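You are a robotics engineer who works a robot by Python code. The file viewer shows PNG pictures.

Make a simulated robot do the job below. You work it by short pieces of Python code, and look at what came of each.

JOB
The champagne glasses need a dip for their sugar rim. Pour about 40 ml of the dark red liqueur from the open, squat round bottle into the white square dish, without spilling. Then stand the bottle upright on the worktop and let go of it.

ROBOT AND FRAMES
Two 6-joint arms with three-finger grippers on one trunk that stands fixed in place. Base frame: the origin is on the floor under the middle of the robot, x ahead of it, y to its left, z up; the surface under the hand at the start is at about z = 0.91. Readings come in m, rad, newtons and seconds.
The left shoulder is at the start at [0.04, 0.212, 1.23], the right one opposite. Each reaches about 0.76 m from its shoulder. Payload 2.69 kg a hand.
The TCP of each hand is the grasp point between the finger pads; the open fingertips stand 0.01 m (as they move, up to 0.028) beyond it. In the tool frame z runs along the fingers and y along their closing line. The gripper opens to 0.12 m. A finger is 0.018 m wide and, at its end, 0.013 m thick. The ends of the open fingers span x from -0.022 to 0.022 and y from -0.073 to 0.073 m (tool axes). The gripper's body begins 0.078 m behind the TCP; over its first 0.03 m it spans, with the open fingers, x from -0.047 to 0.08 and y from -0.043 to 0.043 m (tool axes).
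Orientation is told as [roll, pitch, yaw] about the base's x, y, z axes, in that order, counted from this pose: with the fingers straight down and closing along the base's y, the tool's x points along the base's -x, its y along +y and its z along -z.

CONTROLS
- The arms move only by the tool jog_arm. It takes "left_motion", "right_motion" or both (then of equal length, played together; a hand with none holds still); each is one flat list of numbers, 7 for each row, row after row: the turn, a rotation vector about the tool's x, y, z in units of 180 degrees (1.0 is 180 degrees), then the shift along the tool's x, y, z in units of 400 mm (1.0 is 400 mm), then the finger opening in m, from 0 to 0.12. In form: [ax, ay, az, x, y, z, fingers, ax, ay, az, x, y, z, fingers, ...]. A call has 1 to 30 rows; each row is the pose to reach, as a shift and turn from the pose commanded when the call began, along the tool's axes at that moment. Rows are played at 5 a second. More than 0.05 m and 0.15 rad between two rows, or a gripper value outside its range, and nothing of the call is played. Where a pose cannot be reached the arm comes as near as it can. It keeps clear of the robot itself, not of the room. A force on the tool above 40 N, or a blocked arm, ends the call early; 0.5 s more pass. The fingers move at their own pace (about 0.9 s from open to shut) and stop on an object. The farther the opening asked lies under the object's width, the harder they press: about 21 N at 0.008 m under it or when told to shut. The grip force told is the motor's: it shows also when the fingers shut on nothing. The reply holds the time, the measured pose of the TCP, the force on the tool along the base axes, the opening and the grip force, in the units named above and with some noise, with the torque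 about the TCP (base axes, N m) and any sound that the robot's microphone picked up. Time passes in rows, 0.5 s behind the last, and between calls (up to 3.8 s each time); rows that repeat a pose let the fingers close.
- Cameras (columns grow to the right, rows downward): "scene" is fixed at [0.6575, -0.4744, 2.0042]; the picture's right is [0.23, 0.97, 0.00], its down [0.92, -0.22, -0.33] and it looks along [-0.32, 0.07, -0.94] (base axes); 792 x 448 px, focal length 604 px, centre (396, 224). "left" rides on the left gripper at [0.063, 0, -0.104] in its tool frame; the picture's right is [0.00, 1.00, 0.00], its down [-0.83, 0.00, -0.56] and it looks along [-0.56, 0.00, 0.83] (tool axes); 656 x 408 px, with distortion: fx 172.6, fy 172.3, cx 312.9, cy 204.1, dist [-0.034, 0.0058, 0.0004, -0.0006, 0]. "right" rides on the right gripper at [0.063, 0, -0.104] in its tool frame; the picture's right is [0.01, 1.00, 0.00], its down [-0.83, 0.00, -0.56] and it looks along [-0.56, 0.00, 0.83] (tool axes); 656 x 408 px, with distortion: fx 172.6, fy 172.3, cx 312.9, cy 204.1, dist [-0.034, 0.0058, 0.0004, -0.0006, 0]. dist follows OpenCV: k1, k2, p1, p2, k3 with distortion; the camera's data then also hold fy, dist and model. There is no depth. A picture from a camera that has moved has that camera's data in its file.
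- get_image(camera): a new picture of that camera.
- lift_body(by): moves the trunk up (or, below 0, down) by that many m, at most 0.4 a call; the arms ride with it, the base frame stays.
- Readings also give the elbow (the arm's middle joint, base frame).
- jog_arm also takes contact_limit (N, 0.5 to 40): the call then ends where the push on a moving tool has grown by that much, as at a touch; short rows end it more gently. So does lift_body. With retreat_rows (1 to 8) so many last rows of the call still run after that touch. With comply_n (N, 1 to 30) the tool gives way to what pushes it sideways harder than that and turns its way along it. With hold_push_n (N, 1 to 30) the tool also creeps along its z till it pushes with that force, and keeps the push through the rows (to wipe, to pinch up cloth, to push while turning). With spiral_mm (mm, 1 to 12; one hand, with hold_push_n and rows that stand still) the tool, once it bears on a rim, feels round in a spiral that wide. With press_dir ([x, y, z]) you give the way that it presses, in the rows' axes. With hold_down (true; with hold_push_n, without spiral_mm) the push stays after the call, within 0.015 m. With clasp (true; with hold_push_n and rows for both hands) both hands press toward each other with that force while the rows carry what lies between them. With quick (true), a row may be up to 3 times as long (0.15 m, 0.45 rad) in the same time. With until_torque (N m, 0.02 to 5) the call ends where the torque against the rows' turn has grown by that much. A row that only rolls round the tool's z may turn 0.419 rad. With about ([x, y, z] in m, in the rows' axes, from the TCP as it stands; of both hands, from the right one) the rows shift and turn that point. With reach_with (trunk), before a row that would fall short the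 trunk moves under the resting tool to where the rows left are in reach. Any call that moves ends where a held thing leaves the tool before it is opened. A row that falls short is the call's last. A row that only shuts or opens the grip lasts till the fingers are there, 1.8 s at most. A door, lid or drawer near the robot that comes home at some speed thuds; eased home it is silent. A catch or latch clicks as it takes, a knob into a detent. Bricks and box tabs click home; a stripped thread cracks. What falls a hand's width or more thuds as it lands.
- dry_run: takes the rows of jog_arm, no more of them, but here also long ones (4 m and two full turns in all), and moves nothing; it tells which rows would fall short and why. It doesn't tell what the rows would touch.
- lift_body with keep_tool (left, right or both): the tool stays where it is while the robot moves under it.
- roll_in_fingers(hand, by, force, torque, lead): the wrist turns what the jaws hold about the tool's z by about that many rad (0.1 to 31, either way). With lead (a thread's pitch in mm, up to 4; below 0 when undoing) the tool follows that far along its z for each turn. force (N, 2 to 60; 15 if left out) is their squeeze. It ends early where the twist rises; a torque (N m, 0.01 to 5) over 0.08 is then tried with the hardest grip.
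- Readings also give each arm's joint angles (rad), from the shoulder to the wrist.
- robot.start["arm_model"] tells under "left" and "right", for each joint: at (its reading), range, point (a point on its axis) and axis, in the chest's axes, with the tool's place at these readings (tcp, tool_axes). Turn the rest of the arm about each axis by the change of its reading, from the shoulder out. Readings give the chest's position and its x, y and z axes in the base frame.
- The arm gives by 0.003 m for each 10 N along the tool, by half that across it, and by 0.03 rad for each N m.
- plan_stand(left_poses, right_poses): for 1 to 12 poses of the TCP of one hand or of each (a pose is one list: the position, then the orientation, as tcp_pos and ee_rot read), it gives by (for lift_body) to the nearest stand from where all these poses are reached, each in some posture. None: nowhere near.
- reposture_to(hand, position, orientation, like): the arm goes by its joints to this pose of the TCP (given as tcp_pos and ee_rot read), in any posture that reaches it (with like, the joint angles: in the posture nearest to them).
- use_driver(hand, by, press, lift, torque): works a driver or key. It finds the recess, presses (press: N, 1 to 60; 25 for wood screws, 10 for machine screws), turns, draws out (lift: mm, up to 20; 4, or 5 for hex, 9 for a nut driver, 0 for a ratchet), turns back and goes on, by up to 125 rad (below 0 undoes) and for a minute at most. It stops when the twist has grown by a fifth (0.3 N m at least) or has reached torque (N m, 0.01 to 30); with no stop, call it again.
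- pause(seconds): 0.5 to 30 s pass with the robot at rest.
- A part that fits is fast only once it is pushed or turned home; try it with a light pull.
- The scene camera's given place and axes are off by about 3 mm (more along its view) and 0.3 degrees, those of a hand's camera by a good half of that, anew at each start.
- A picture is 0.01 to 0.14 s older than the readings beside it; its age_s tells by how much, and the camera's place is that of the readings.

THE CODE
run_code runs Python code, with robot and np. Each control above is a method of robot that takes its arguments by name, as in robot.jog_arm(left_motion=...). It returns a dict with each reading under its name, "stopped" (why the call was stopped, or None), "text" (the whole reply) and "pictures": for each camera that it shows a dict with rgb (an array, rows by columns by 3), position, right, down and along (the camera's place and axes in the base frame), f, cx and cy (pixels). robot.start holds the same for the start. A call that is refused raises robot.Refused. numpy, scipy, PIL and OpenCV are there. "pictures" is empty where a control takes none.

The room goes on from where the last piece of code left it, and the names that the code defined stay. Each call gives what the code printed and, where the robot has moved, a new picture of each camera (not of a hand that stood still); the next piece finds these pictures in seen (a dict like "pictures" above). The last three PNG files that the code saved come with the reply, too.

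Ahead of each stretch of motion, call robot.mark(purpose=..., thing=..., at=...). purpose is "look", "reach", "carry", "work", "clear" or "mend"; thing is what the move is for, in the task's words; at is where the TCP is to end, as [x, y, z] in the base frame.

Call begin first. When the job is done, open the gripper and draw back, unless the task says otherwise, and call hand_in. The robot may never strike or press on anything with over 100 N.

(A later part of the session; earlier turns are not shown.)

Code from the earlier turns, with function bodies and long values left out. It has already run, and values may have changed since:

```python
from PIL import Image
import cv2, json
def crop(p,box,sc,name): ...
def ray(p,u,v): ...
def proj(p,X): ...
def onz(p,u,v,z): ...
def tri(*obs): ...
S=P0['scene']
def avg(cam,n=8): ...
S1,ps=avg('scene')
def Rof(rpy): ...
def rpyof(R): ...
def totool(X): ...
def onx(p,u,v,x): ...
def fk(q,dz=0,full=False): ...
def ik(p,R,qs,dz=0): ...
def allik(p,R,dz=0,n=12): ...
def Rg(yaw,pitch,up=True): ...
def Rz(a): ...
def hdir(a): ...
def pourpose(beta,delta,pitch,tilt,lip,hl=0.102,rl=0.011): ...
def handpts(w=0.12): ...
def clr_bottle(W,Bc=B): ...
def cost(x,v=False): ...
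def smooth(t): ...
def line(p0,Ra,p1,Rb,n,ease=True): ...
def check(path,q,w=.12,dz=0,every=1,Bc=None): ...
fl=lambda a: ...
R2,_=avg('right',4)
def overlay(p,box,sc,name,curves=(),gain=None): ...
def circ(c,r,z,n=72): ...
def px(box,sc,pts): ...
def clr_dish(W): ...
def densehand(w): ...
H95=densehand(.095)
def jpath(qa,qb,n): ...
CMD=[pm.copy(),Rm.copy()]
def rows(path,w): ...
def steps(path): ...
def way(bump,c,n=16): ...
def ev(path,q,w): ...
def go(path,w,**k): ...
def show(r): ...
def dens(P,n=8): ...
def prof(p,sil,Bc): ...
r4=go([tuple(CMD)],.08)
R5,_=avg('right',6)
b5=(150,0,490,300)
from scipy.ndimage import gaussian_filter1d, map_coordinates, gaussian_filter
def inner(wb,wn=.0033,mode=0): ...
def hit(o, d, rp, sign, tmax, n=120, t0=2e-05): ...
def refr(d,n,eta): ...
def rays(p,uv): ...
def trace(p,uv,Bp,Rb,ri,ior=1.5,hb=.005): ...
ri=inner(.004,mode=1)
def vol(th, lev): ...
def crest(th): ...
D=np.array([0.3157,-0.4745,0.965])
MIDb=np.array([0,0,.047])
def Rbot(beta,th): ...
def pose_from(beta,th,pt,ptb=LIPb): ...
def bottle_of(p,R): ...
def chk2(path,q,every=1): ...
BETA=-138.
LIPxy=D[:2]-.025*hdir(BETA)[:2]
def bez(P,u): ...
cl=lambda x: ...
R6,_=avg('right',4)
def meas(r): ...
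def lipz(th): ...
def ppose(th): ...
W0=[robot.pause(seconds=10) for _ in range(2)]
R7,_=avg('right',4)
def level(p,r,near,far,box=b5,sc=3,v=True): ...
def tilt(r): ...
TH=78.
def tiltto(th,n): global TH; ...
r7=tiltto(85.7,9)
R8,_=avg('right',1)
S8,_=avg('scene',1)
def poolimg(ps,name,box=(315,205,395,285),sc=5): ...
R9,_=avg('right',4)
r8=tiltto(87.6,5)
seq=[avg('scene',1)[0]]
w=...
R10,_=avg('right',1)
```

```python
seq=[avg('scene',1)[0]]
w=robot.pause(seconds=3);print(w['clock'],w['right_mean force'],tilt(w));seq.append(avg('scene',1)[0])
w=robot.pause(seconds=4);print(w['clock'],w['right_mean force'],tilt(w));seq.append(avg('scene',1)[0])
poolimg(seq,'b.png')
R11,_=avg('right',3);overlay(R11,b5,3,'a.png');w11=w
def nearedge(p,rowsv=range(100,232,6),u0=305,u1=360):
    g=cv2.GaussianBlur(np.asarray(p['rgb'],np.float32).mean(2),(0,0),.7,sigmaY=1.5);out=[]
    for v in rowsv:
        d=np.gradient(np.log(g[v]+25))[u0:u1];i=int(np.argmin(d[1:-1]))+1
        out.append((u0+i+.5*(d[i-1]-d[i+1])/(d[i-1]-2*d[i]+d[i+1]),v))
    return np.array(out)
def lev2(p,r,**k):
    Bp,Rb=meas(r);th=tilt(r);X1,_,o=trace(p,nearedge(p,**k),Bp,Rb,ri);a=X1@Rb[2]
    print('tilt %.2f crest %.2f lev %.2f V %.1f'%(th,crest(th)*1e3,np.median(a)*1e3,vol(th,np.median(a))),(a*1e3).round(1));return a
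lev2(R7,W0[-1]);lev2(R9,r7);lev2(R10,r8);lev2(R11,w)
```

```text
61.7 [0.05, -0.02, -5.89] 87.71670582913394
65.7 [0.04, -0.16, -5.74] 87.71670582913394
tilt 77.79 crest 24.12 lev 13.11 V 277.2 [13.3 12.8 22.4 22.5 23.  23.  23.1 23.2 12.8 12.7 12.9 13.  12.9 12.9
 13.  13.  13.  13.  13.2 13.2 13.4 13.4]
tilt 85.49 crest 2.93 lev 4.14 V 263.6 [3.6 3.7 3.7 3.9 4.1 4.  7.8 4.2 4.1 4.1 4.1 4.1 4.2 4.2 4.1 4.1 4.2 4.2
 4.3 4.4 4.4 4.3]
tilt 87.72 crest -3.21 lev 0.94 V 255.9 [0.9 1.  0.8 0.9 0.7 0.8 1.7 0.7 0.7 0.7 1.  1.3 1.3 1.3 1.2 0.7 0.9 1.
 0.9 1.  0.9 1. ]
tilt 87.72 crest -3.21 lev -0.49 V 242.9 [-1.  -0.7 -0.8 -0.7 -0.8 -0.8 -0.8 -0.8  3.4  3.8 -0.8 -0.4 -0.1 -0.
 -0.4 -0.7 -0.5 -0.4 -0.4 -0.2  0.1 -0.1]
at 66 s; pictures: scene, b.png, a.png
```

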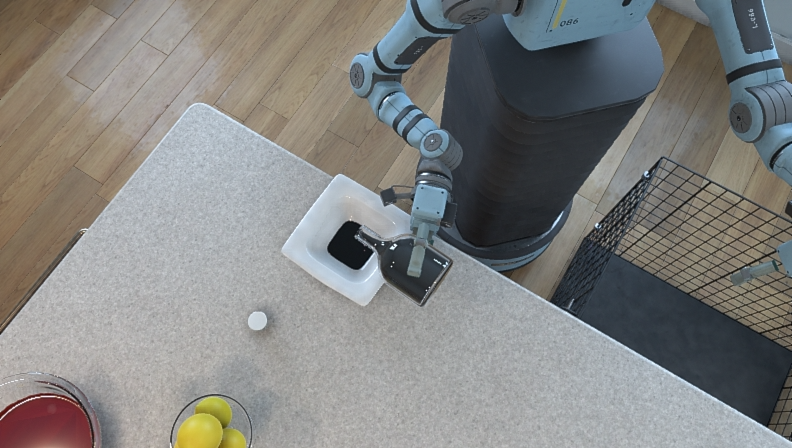

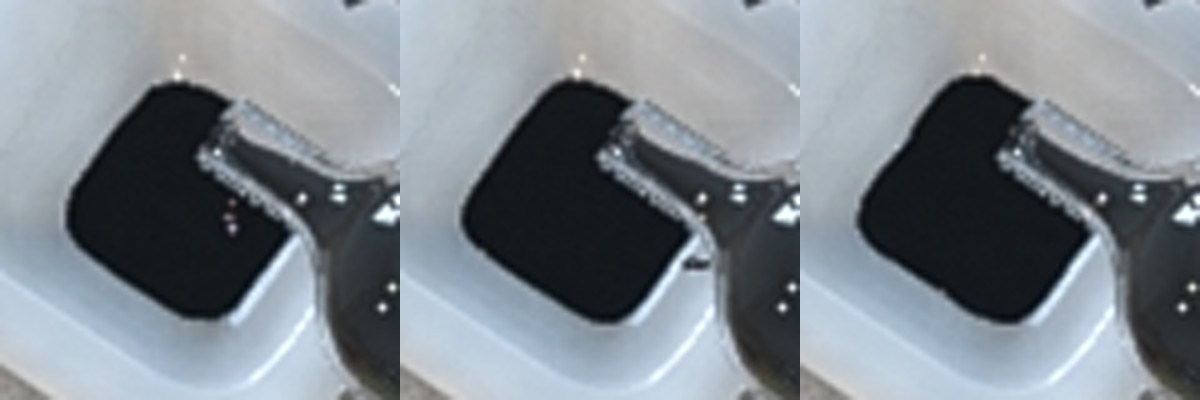

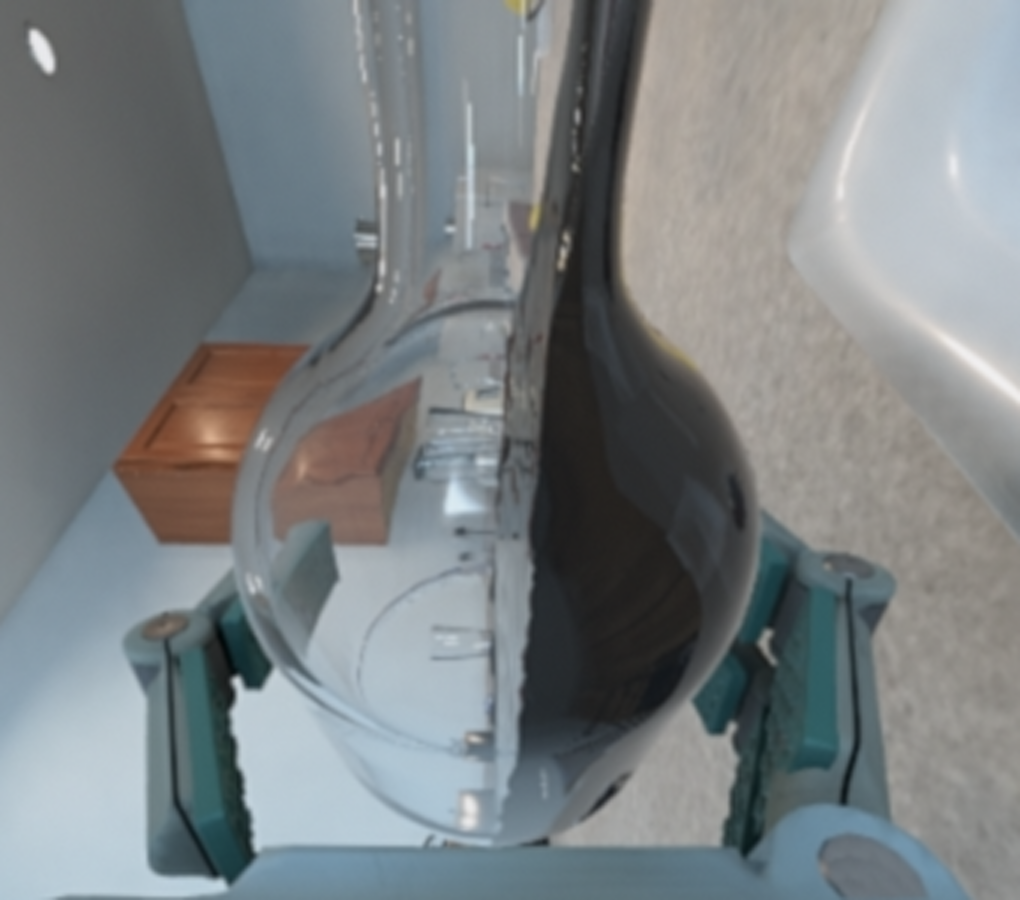

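```python
Sa=avg('scene',1)[0];Ra=avg('right',1)[0]
def move(th,off,n):
    global TH,LIPxy
    L0=LIPxy.copy();L1=D[:2]+off*hdir(BETA)[:2];pa=[]
    for t in np.arange(1,n+1)/n:
        u=smooth(t);a=TH+(th-TH)*smooth(cl(t*1.5));pa.append(pose_from(BETA,a,np.r_[L0+(L1-L0)*u,lipz(a)]))
    print('clear',min(clr_dish(densehand(.093)@R.T+p) for p,R in pa))
    TH=th;LIPxy=L1
    return go(pa,.08)
r9=move(85.4,0.002,8);print(r9['clock'],tilt(r9),r9['stopped'],r9['right_force'])
w12=robot.pause(seconds=25);print(w12['clock'],w12['right_mean force'],w12['left_mean force'],tilt(w12))
R12,_=avg('right',4);S12,_=avg('scene',4)
lev2(Ra,w11);lev2(R12,w12)
overlay(Ra,(150,0,656,408),2,'a.png')
overlay(S12,(270,160,480,380),4,'b.png')
overlay(Sa,(270,160,480,380),4,'c.png')
```

```text
clear 0.009174027354000636
71.4 85.39775769006881 None [0.0, 0.2, -5.2]
96.4 [0.0, 0.0, -5.67] [0.02, 0.03, 0.02] 85.50409986695826
tilt 87.72 crest -3.21 lev -0.89 V 239.3 [-1.2 -0.9 -0.9 -1.1 -1.1 -1.1 -1.  -0.9 -0.9 -1.1 -1.  -0.9 -0.9 -0.7
 -0.8 -0.8 -0.6 -0.5 -0.4 -0.4 -0.3 -0.4]
tilt 85.50 crest 2.90 lev 1.02 V 236.4 [1.5 0.7 7.  7.  6.9 0.5 0.5 0.7 0.8 0.9 1.2 1.4 1.5 1.  0.8 0.8 0.9 1.
 1.2 1.1 1.2 1.1]
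at 96 s; pictures: scene, right, a.png, b.png, c.png
```

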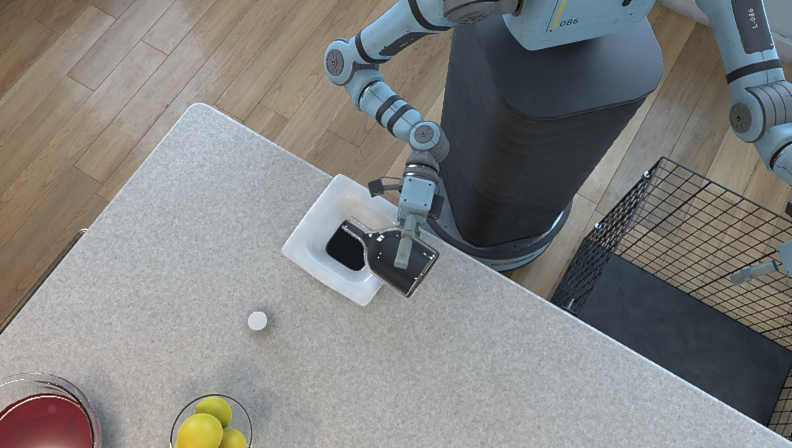

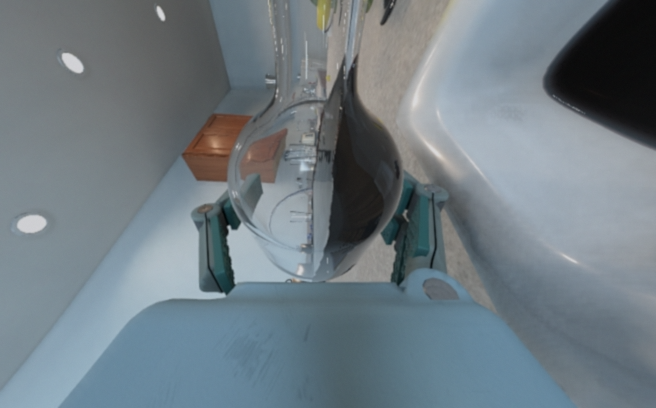

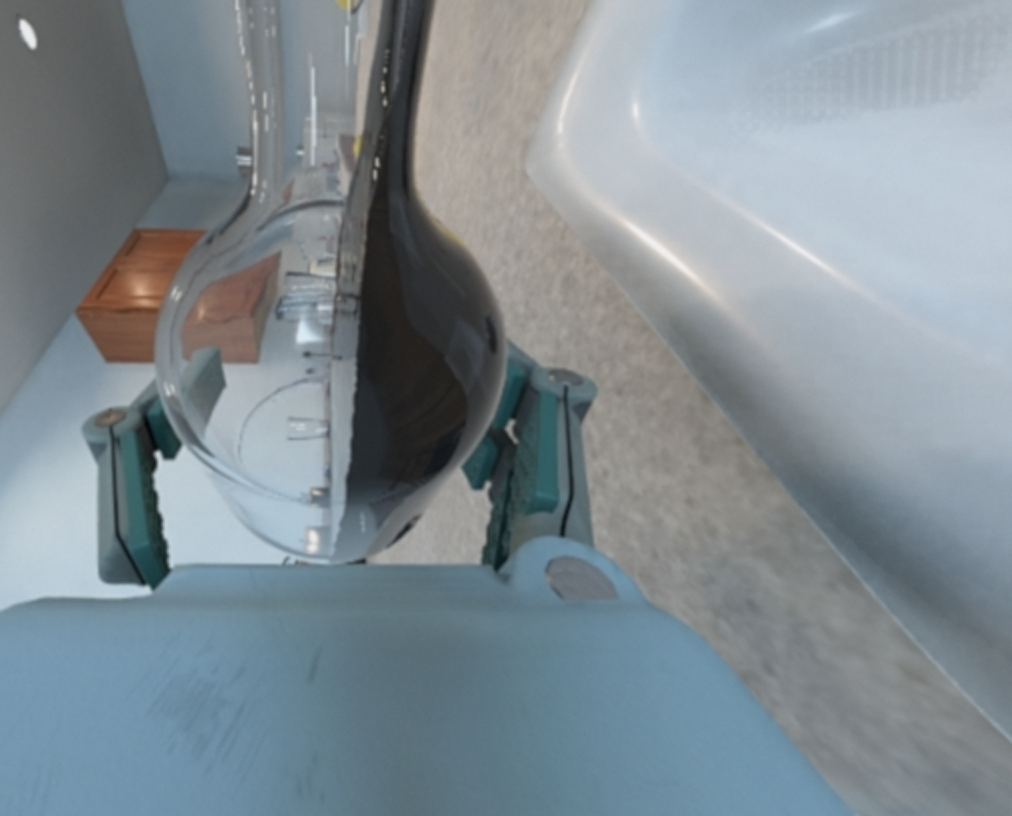

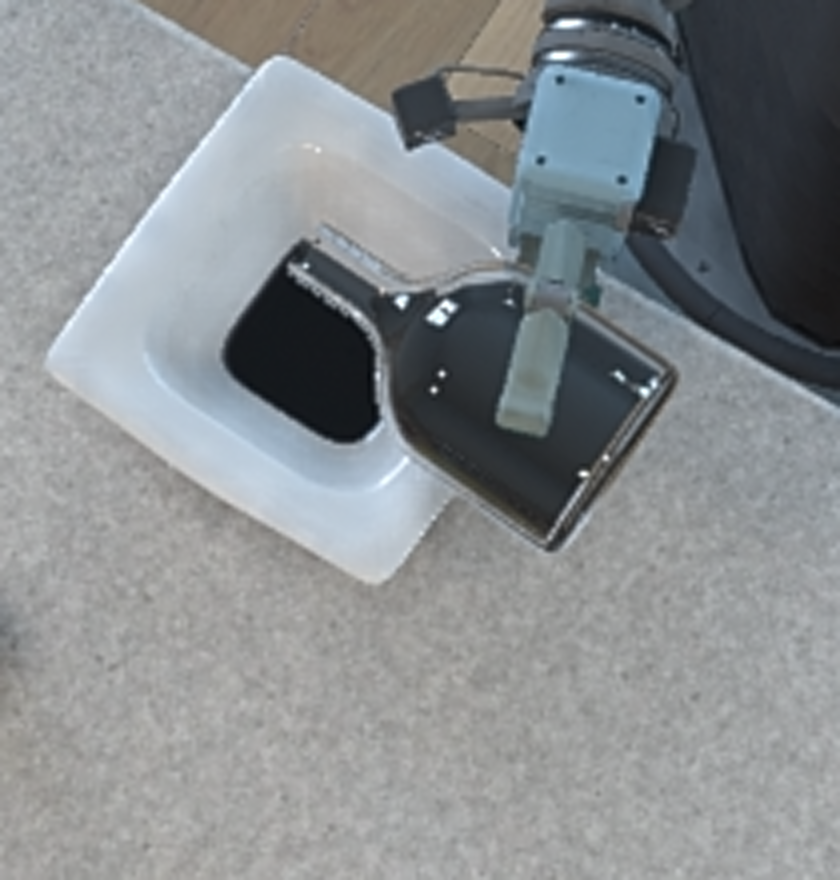

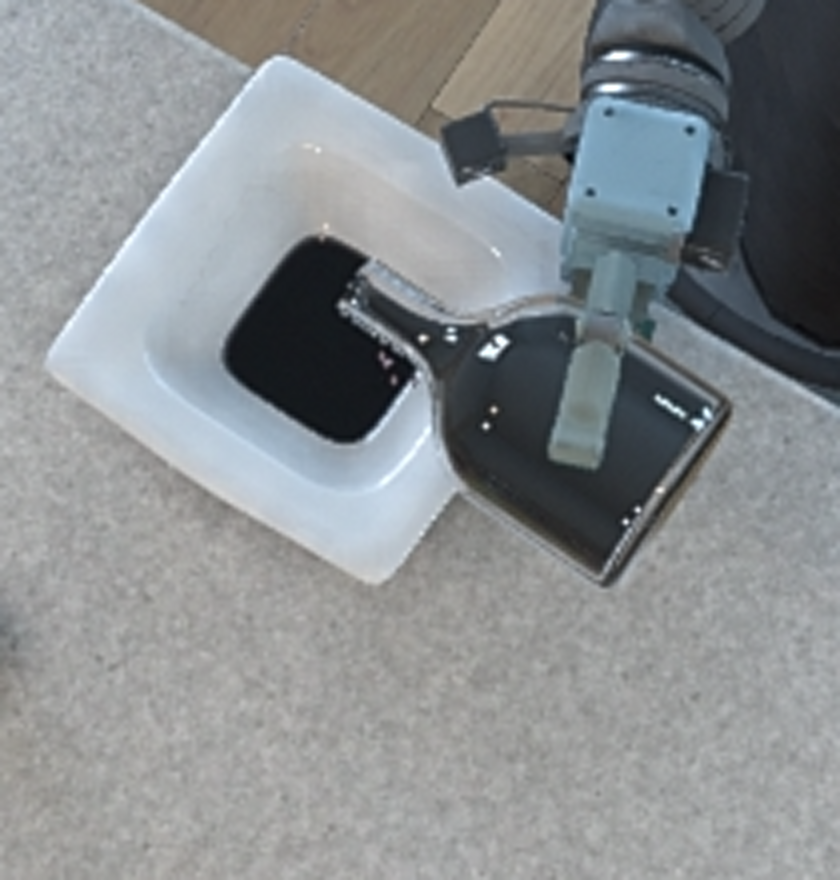

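```python
def lipz(th): return 1.0380+(85.4-th)*.0018
print(min(clr_dish(densehand(.093)@R.T+p) for p,R in [ppose(a) for a in (85.4,82,77.7)]))
r10=tiltto(77.7,7);print(r10['clock'],tilt(r10),r10['stopped'])
w13=robot.pause(seconds=20);print(w13['clock'],w13['right_mean force'],w13['left_mean force'],tilt(w13))
R13,_=avg('right',4);S13,_=avg('scene',4)
lev2(R7,W0[-1],rowsv=range(150,232,4));lev2(R13,w13,rowsv=range(150,232,4))
poolimg([R7,R13],'a.png',(220,60,410,290),4)
overlay(S13,(270,160,480,380),4,'b.png')
```

```text
0.008679412725492833
98.2 77.79005475372509 None
118.2 [-0.03, 0.02, -5.69] [0.01, 0.04, 0.0] 77.81134882653322
tilt 77.79 crest 24.12 lev 12.96 V 275.9 [12.8 12.7 12.9 12.9 13.  12.9 12.9 12.9 12.9 12.9 13.  13.  13.  13.
 13.1 13.2 13.2 13.3 13.5 13.4 13.5]
tilt 77.81 crest 24.06 lev 7.47 V 231.0 [20.5 20.5  7.4  7.2  7.3  7.3  7.4  7.4  7.5  7.4  7.4  7.3  7.3  7.5
  7.6  7.6  7.6  7.7  7.7  7.7  7.6]
at 118 s; pictures: scene, right, a.png, b.png
```

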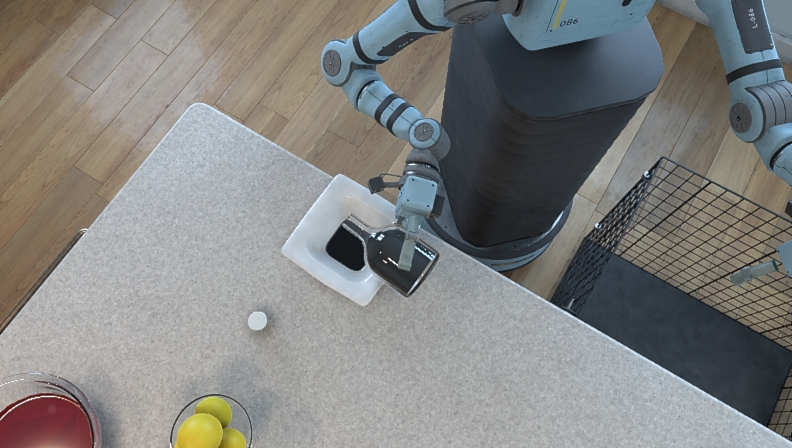

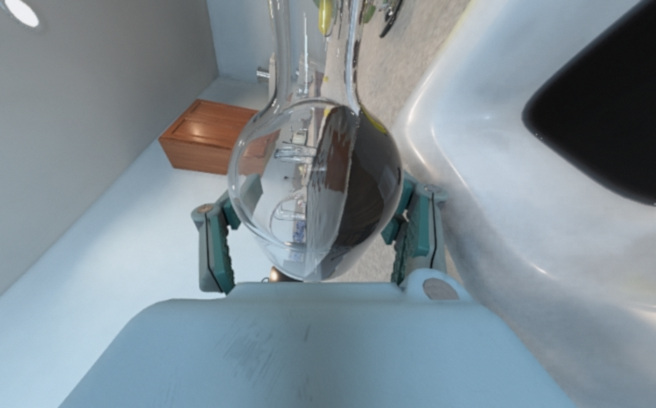

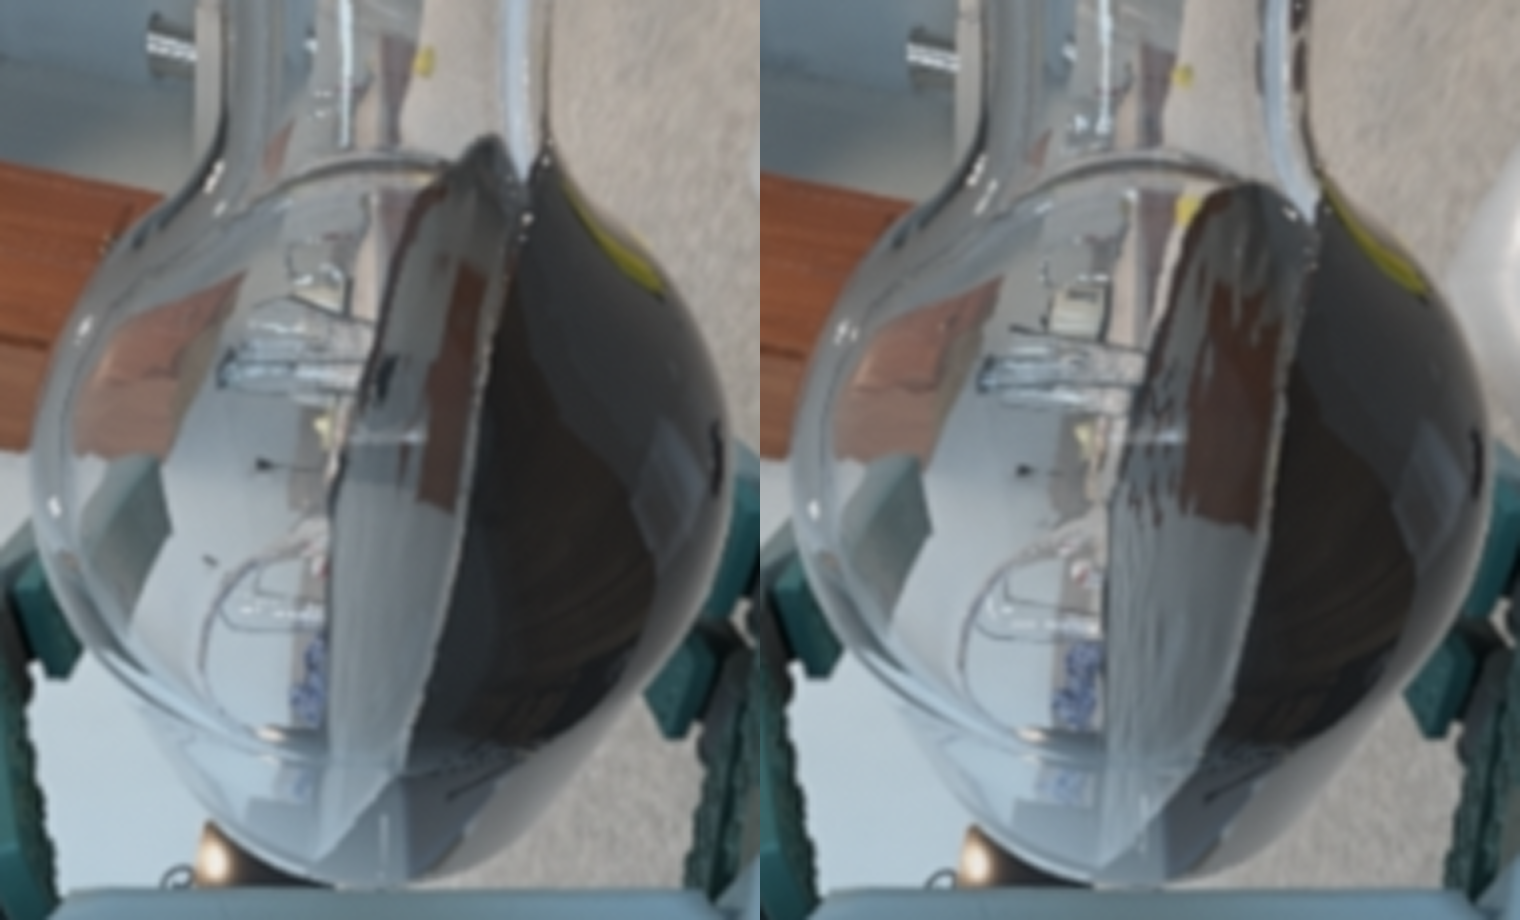

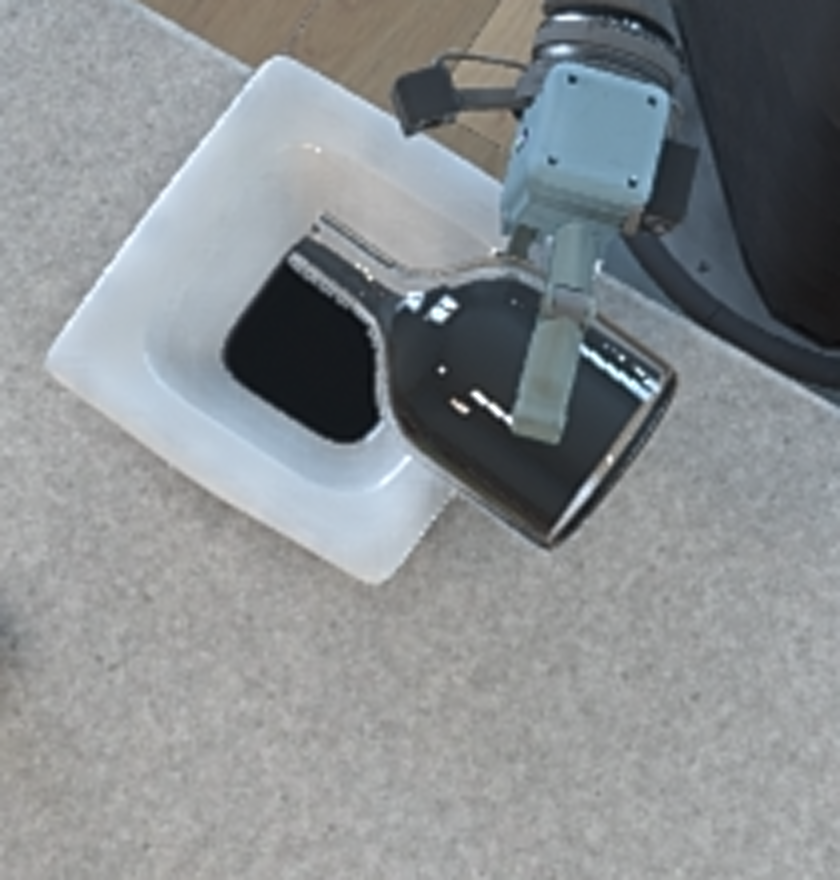

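```python
Bp1,Rb1=bottle_of(*CMD);M1=Bp1+Rb1@MIDb
BPL=np.array([.528,-.499,.91]);ME=BPL+MIDb+[0,0,.005];BE=-177.
n=28;back=[]
for t in np.arange(1,n+1)/n:
    M=bez([M1,[.45,-.385,1.075],ME+[0,0,.085],ME],smooth(t))
    back.append(pose_from(BETA+(BE-BETA)*smooth(cl((t-.05)/.8)),77.7*(1-smooth(cl(t/.8))),M,MIDb))
chk2(back,np.array(w13['right_joint angles']),2);st=steps(back);print(st)
cm=min(clr_dish(H95@R.T+p) for p,R in back);print(cm)
assert st[1]<.15 and cm>.007
robot.mark(purpose='carry',thing='the open, squat round bottle',at=fl(back[-1][0]-[0,0,.005]))
r11=go(back,.08);show(r11);print(meas(r11)[0],tilt(r11))
R14,_=avg('right',4);poolimg([R5,R14],'a.png',(220,60,410,290),4)
```

```text
0 [ 0.4   -0.404  1.04 ] [-0.36  0.74  0.    2.37 -0.61 -1.04 -0.56] 0.0 tilt 77.2 hand-dish 0.010 bottle-dish 0.028 lip [ 0.315 -0.476  1.053]
2 [ 0.405 -0.403  1.043] [-0.31  0.71  0.    2.38 -0.55 -1.07 -0.68] 0.0 tilt 73.9 hand-dish 0.013 bottle-dish 0.032 lip [ 0.32  -0.473  1.062]
4 [ 0.414 -0.403  1.047] [-0.2   0.63  0.    2.39 -0.48 -1.16 -0.93] 0.0 tilt 67.8 hand-dish 0.020 bottle-dish 0.038 lip [ 0.328 -0.468  1.079]
6 [ 0.426 -0.406  1.052] [-0.06  0.51  0.    2.36 -0.46 -1.27 -1.23] 0.0 tilt 59.7 hand-dish 0.028 bottle-dish 0.044 lip [ 0.341 -0.462  1.098]
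8 [ 0.441 -0.412  1.054] [ 0.1   0.39  0.    2.28 -0.51 -1.38 -1.51] 0.0 tilt 50.1 hand-dish 0.034 bottle-dish 0.047 lip [ 0.36  -0.457  1.117]
10 [ 0.458 -0.424  1.054] [ 0.25  0.29  0.    2.15 -0.61 -1.45 -1.73] 0.0 tilt 39.9 hand-dish 0.035 bottle-dish 0.044 lip [ 0.385 -0.456  1.132]
12 [ 0.476 -0.439  1.05 ] [ 0.38  0.23  0.    1.96 -0.73 -1.49 -1.88] 0.0 tilt 29.6 hand-dish 0.035 bottle-dish 0.039 lip [ 0.414 -0.459  1.141]
14 [ 0.492 -0.456  1.041] [ 0.5   0.2   0.    1.74 -0.83 -1.51 -1.95] 0.0 tilt 19.8 hand-dish 0.032 bottle-dish 0.032 lip [ 0.445 -0.466  1.142]
16 [ 0.506 -0.473  1.029] [ 0.62  0.19  0.    1.48 -0.92 -1.52 -1.96] 0.0 tilt 11.4 hand-dish 0.031 bottle-dish 0.029 lip [ 0.473 -0.475  1.136]
18 [ 0.517 -0.486  1.014] [ 0.72  0.18  0.    1.22 -0.98 -1.51 -1.92] 0.0 tilt 4.8 hand-dish 0.029 bottle-dish 0.030 lip [ 0.496 -0.485  1.124]
20 [ 0.524 -0.496  0.997] [ 0.81  0.18  0.    0.98 -1.03 -1.48 -1.84] 0.0 tilt 0.9 hand-dish 0.024 bottle-dish 0.035 lip [ 0.511 -0.493  1.108]
22 [ 0.527 -0.501  0.982] [ 0.86  0.18  0.    0.81 -1.05 -1.45 -1.74] 0.0 tilt 0.0 hand-dish 0.020 bottle-dish 0.039 lip [ 0.516 -0.497  1.093]
24 [ 0.529 -0.503  0.97 ] [ 0.88  0.18  0.    0.73 -1.06 -1.42 -1.68] 0.0 tilt 0.0 hand-dish 0.020 bottle-dish 0.041 lip [ 0.517 -0.499  1.081]
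26 [ 0.529 -0.503  0.963] [ 0.89  0.18  0.    0.69 -1.07 -1.4  -1.65] 0.0 tilt 0.0 hand-dish 0.020 bottle-dish 0.041 lip [ 0.518 -0.5    1.074]
27 [ 0.529 -0.503  0.962] [ 0.89  0.18  0.    0.68 -1.07 -1.4  -1.65] 0.0 tilt 0.0 hand-dish 0.020 bottle-dish 0.041 lip [ 0.518 -0.5    1.073]
(np.float64(0.012681720906731237), 0.10127984558604247)
0.008179391485689927
clock: 123.9
right_tcp_pos: [0.529, -0.5032, 0.9614]
right_ee_rot: [-0.01, 1.186, 1.617]
right_force: [-0.3, -0.1, -5.9]
right_ft_torque: [-0.01, 0.0, -0.02]
right_grip_width: 0.0915
right_finger_force: 21.3
right_joint angles: [0.874, 0.178, 0.0, 0.717, -1.061, -1.405, -1.665]
right_elbow: [0.2791, -0.2655, 1.0641]
right joints allow a turn about the tool's z of: [4.538, -1.222]
trunk travel left (down, up): [-0.358, 0.14]
chest position: [0.0007, -0.0009, 1.2287]
chest axes: [[1.0, 0.0, -0.001], [0.0, 1.0, 0.0008], [0.001, -0.0008, 1.0]]
err [-0.0001 -0.     -0.0004] [ 0.004  -0.0009  0.0031]
[ 0.52795222 -0.49883333  0.9146163 ] 0.23800582296864878
at 124 s; pictures: scene, right, a.png
```

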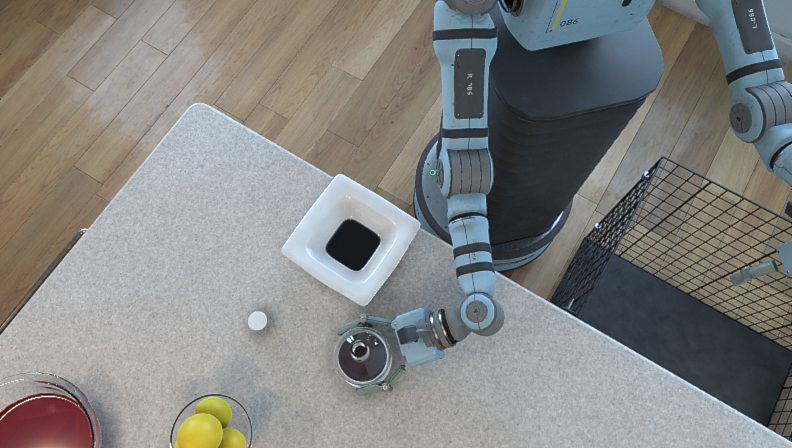

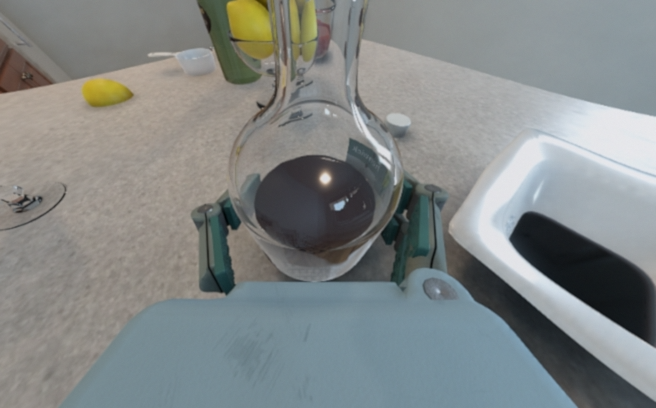

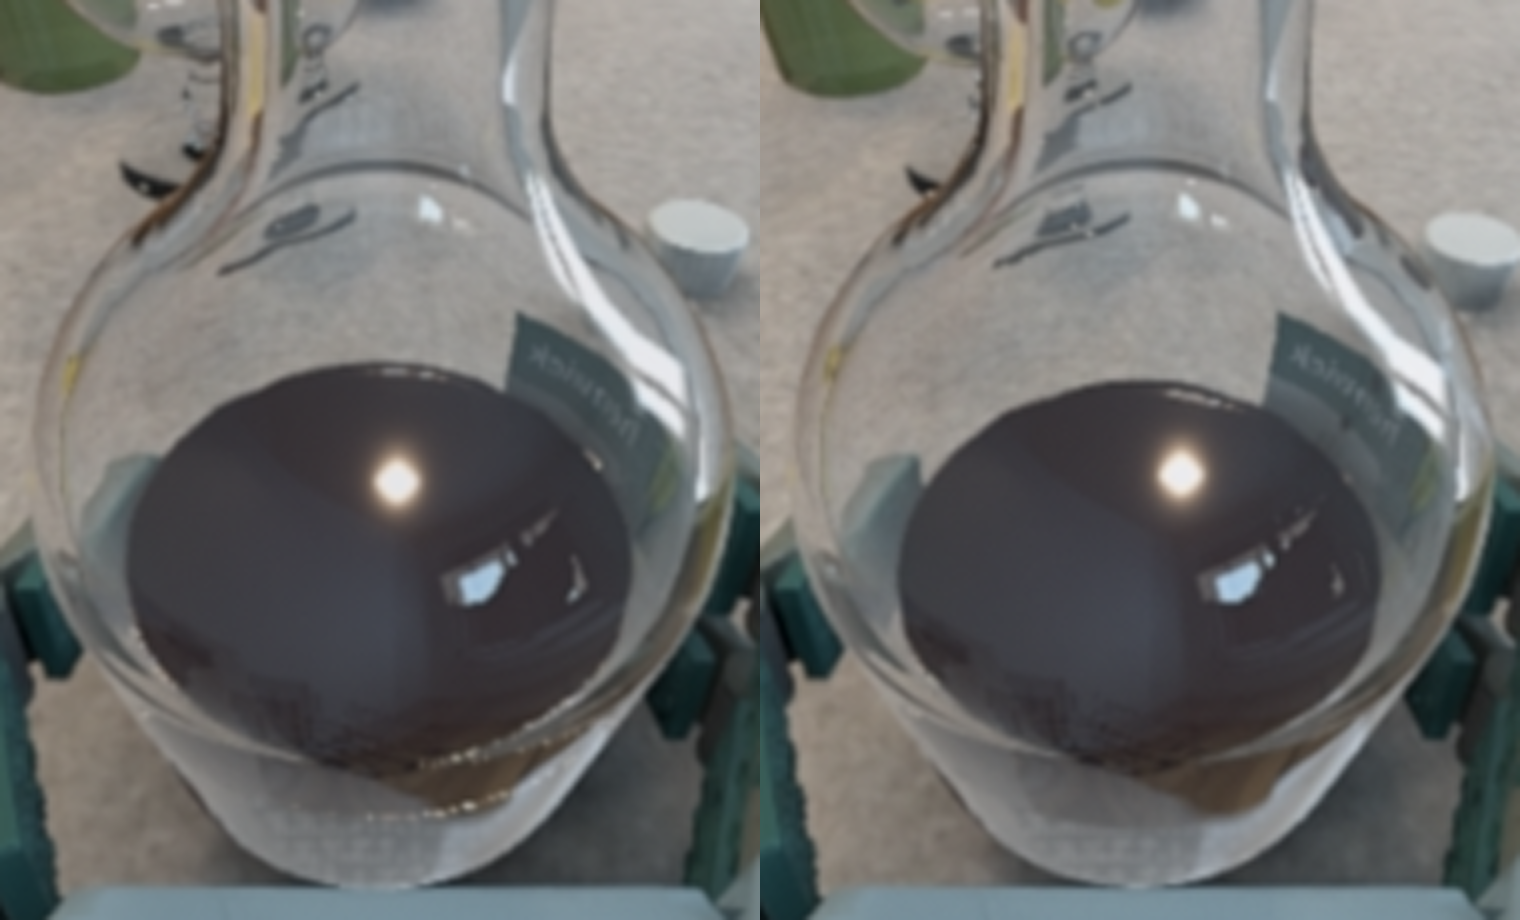

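```python
R15,_=avg('right',6)
def faredge(p):
    g=cv2.GaussianBlur(np.asarray(p['rgb'],np.float32).mean(2),(0,0),.6);out=[]
    for a in np.radians(np.r_[np.arange(185,300,8),355,360]):
        rs=np.arange(35,70,.1);u=315+rs*np.cos(a);v=203+rs*np.sin(a)
        d=gaussian_filter1d(map_coordinates(g,[v,u],order=3),6,order=1);i=np.argmax(d);out.append((u[i],v[i]))
    return np.array(out)
Hs=[]
for p,r in((R5,r4),(R14,r11),(R15,r11)):
    Bp,Rb=meas(r4);pp=dict(R5);pp['rgb']=p['rgb'];_,X2,_=trace(pp,faredge(p),Bp+[-.001,0,0],Rb,ri);Hs.append(X2[:,2]);print((X2[:,2]*1e3).round(1))
for h in Hs[1:]: print(np.median(Hs[0]-h)*1e3,np.median(Hs[0]-h)*np.pi*.0432**2*1e6)
S15,_=avg('scene',6)
g=np.asarray(S15['rgb']).mean(2)[210:280,318:390];m=g<90
print('pool area cm2',m.sum()*np.linalg.norm(np.cross(onz(S,354,245,.925)-onz(S,353,245,.925),onz(S,353,246,.925)-onz(S,353,245,.925)))*1e4)
poolimg([S1,S15],'b.png',(270,160,460,330),4)
```

```text
[53.6 60.3 57.5 54.5 54.5 55.  54.1 54.1 53.9 53.6 53.5 53.9 54.1 54.2
 54.5 54.1 54.5]
[47.6 60.3 57.5 49.  49.1 49.4 49.5 48.8 49.  49.2 49.2 49.3 50.  49.8
 49.5 49.1 49.1]
[47.6 60.3 57.5 49.  49.1 49.4 49.5 48.8 49.  49.2 49.2 49.3 50.  49.8
 49.5 49.1 49.3]
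4.910104460465477 28.787774888676147
4.910104460465477 28.787774888676147
pool area cm2 65.71624603272015
at 124 s; pictures: b.png
```

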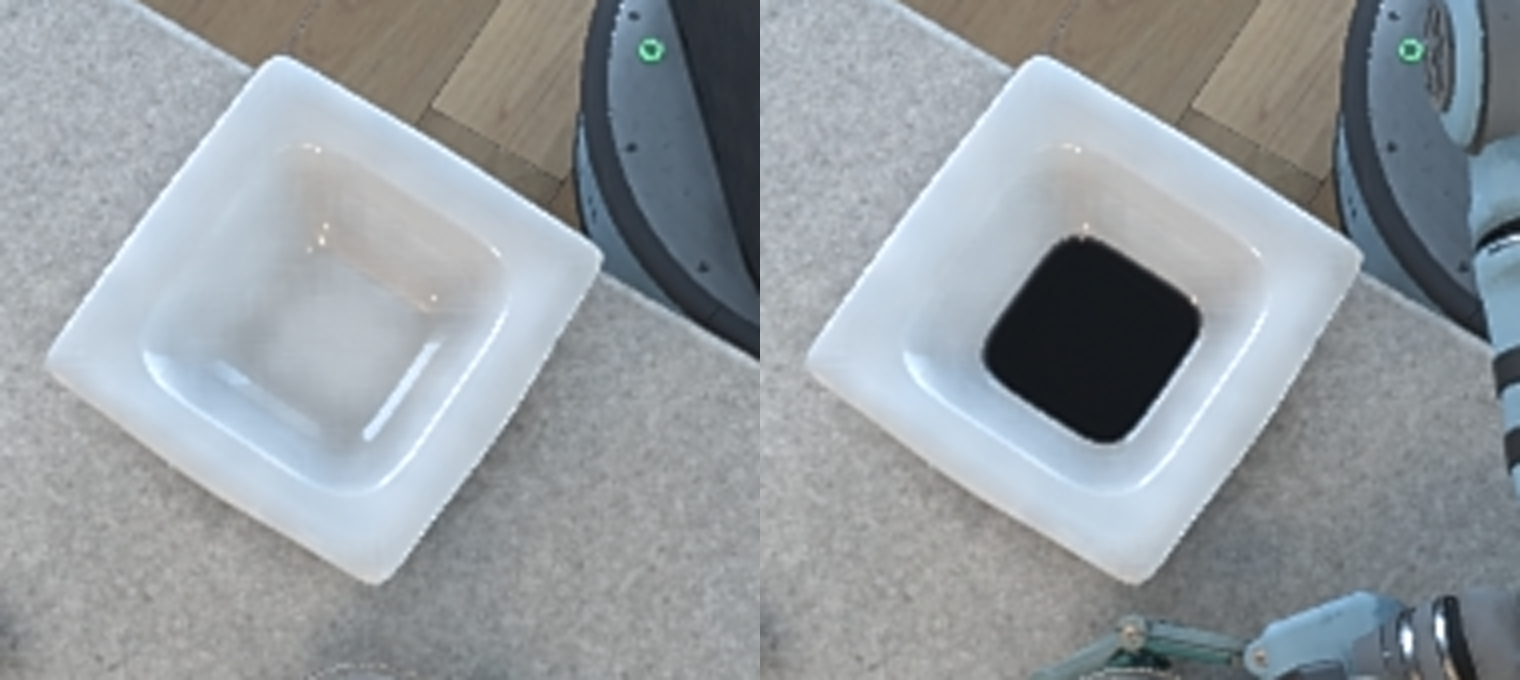

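```python
w14=robot.pause(seconds=20);print(w14['clock'],w14['right_mean force'],w14['left_mean force'],meas(w14)[0])
R16,_=avg('right',6);S16,_=avg('scene',6)
Bp,Rb=meas(r4);pp=dict(R5);pp['rgb']=R16['rgb'];_,X2,_=trace(pp,faredge(R16),Bp+[-.001,0,0],Rb,ri);print((X2[:,2]*1e3).round(1),np.median(Hs[0]-X2[:,2])*1e3)
def contour(p,seed,thr,up=4):
    g=cv2.resize(np.asarray(p['rgb'],np.float32).mean(2),None,fx=up,fy=up,interpolation=cv2.INTER_CUBIC)
    n,lab=cv2.connectedComponents((g<thr).astype(np.uint8));m=(lab==lab[seed[1]*up,seed[0]*up]).astype(np.uint8)
    c=max(cv2.findContours(m,cv2.RETR_EXTERNAL,cv2.CHAIN_APPROX_NONE)[0],key=len)[:,0]
    return (c+.5)/up-.5
def plane(p,uv,z):
    d=rays(p,uv);return p['position']+d*((z-p['position'][2])/d[:,2:])
cS=contour(S16,(350,248),100)
c13=contour(R13,(600,110),75);c13=c13[(c13[:,0]<652)&(c13[:,1]>3)]
c16=contour(R16,(580,260),95);c16=c16[(c16[:,0]<652)&(c16[:,1]<240+(c16[:,0]-510)*.69-8)]
from scipy.spatial import cKDTree
for z in np.arange(.914,.934,.002):
    PS=plane(S16,cS,z)[:,:2]+[.003,.001];t=cKDTree(PS)
    print(round(z,3),[round(float(np.sqrt((t.query(plane(p,c,z)[:,:2])[0]**2).mean())*1e3),2) for p,c in((R13,c13),(R16,c16))],round(float(np.sqrt((cKDTree(plane(R16,c16,z)[:,:2]).query(plane(R13,c13,z)[:,:2])[0]**2).min())*1e3),2),(PS.mean(0)-D[:2]).round(4),round(cv2.contourArea((PS*100).astype(np.float32)),1))
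overlay(R16,(440,110,656,408),4,'a.png')
PS=plane(S16,cS,.924)+[.003,.001,0]
overlay(R2,(385,0,656,260),4,'b.png',[(PS[::6],(255,0,0))],gain=(120,220))
overlay(R6,(400,60,656,408),3,'c.png',[(PS[::6],(255,0,0))],gain=(110,210))
```

```text
143.9 [-0.06, -0.01, -5.69] [-0.03, -0.07, -0.01] [ 0.52773808 -0.49877874  0.91359933]
[48.4 60.3 57.7 49.4 49.4 49.6 49.5 48.7 48.7 48.8 49.  49.1 49.3 49.1
 48.5 48.2 48.6] 5.082034514755543
0.914 [4.65, 10.24] 7.04 [-0.0031 -0.0014] 66.8
0.916 [3.18, 7.66] 4.42 [-0.0025 -0.0014] 66.5
0.918 [1.74, 5.12] 1.82 [-0.0018 -0.0014] 66.3
0.92 [0.45, 2.64] 0.46 [-0.0012 -0.0014] 66.1
0.922 [1.16, 0.73] 3.02 [-0.0006 -0.0014] 65.8
0.924 [2.55, 2.35] 5.59 [ 0.0001 -0.0014] 65.6
0.926 [3.95, 4.69] 8.17 [ 0.0007 -0.0014] 65.3
0.928 [5.36, 7.04] 10.79 [ 0.0014 -0.0014] 65.1
0.93 [6.75, 9.35] 13.34 [ 0.002  -0.0014] 64.8
0.932 [8.13, 11.57] 15.95 [ 0.0026 -0.0014] 64.6
0.934 [9.48, 13.69] 17.52 [ 0.0033 -0.0013] 64.4
at 144 s; pictures: scene, a.png, b.png, c.png
```

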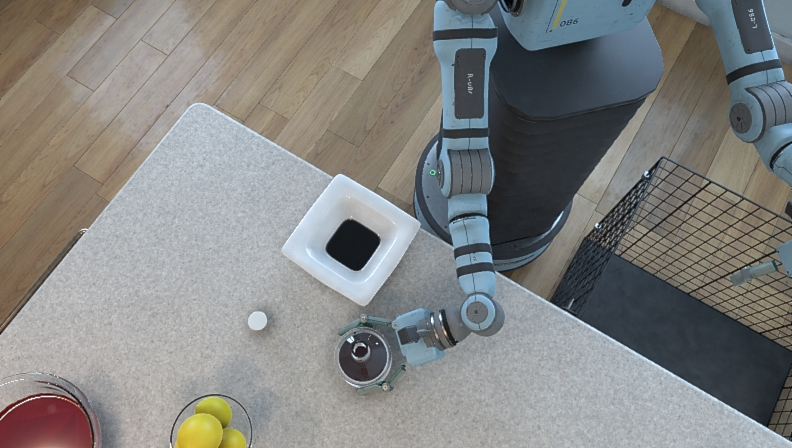

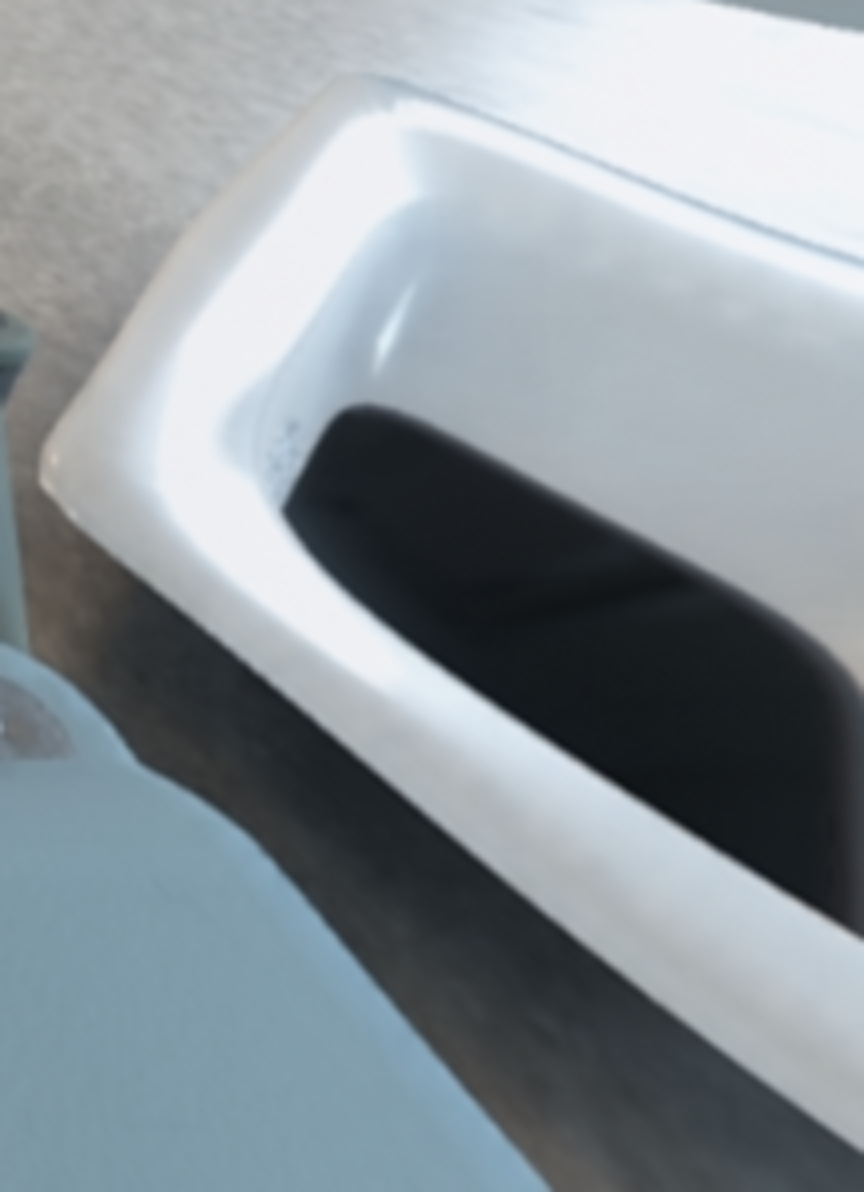

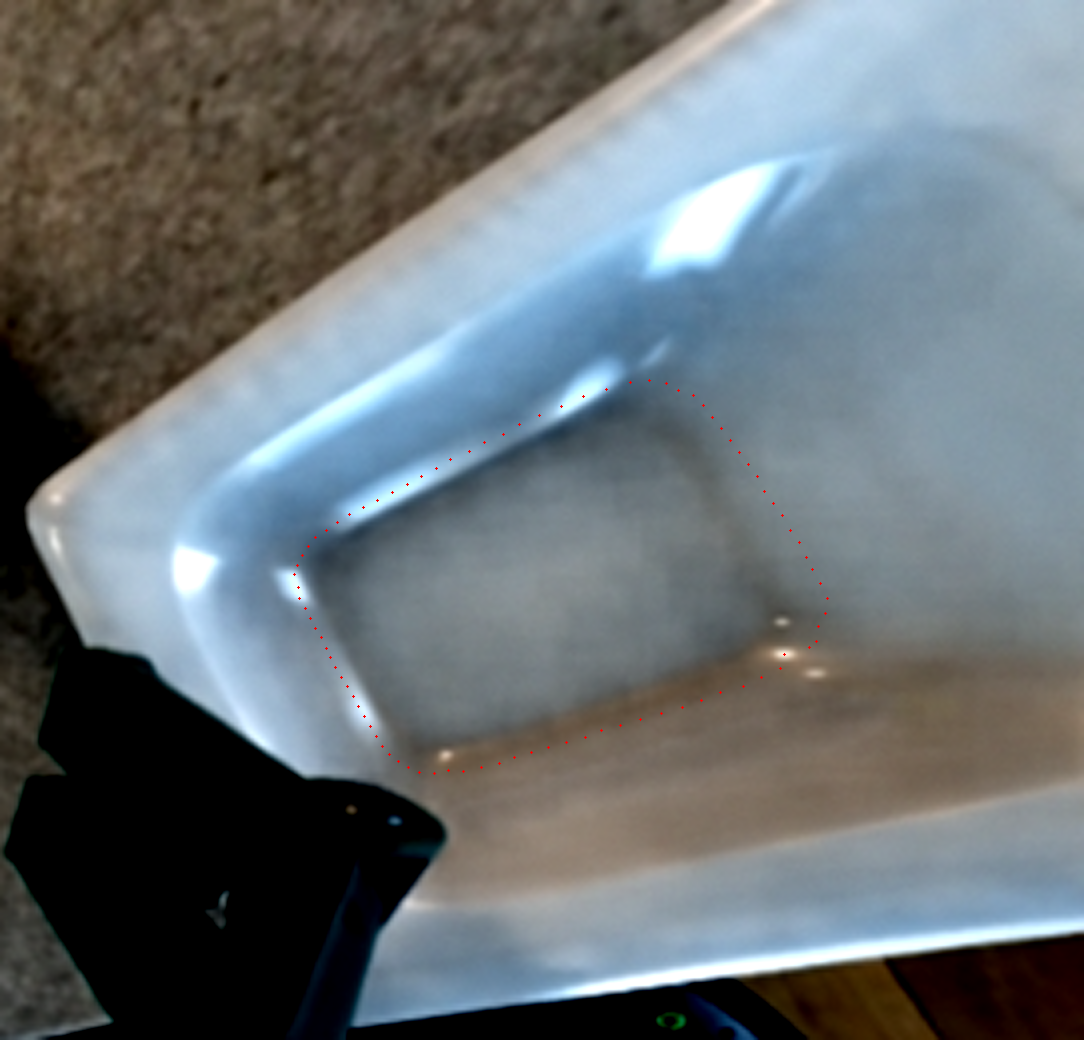

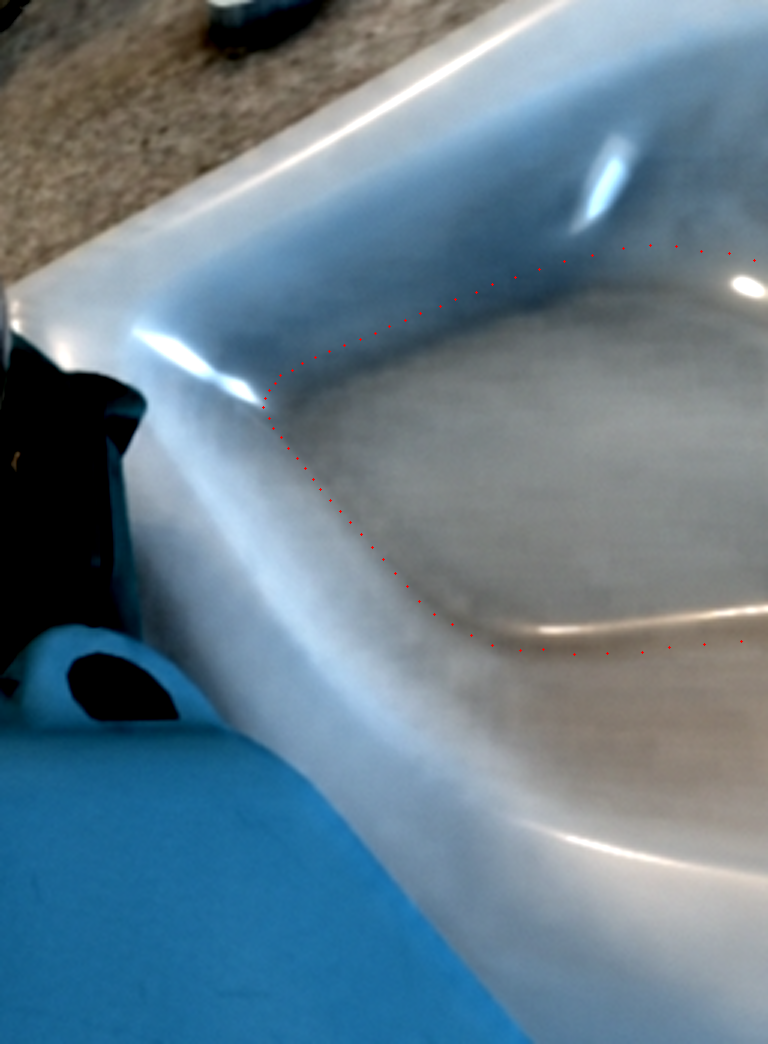

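```python
p0=CMD[0].copy();Rc=CMD[1].copy()
r12=go([(p0-[0,0,d],Rc) for d in (.0015,.003,.004,.005,.0056,.006)],.08,contact_limit=5);show(r12);print(meas(r12)[0],tilt(r12))
```

```text
clock: 145.3
right_tcp_pos: [0.5298, -0.5034, 0.957]
right_ee_rot: [-0.003, 1.19, 1.624]
right_force: [-0.5, -1.2, -2.6]
right_ft_torque: [0.06, -0.01, 0.01]
right_grip_width: 0.0915
right_finger_force: 21.5
right_joint angles: [0.885, 0.175, 0.0, 0.67, -1.075, -1.389, -1.634]
right_elbow: [0.2798, -0.2642, 1.0713]
right joints allow a turn about the tool's z of: [4.538, -1.396]
trunk travel left (down, up): [-0.358, 0.14]
chest position: [0.0004, -0.0008, 1.2287]
chest axes: [[1.0, 0.0, -0.0008], [0.0, 1.0, 0.0007], [0.0008, -0.0007, 1.0]]
err [ 0.0007 -0.0002  0.0012] [-0.0001  0.0015  0.0036]
[ 0.52863717 -0.4992269   0.91020136] 0.08517811944623721
at 145 s; pictures: scene, right
```

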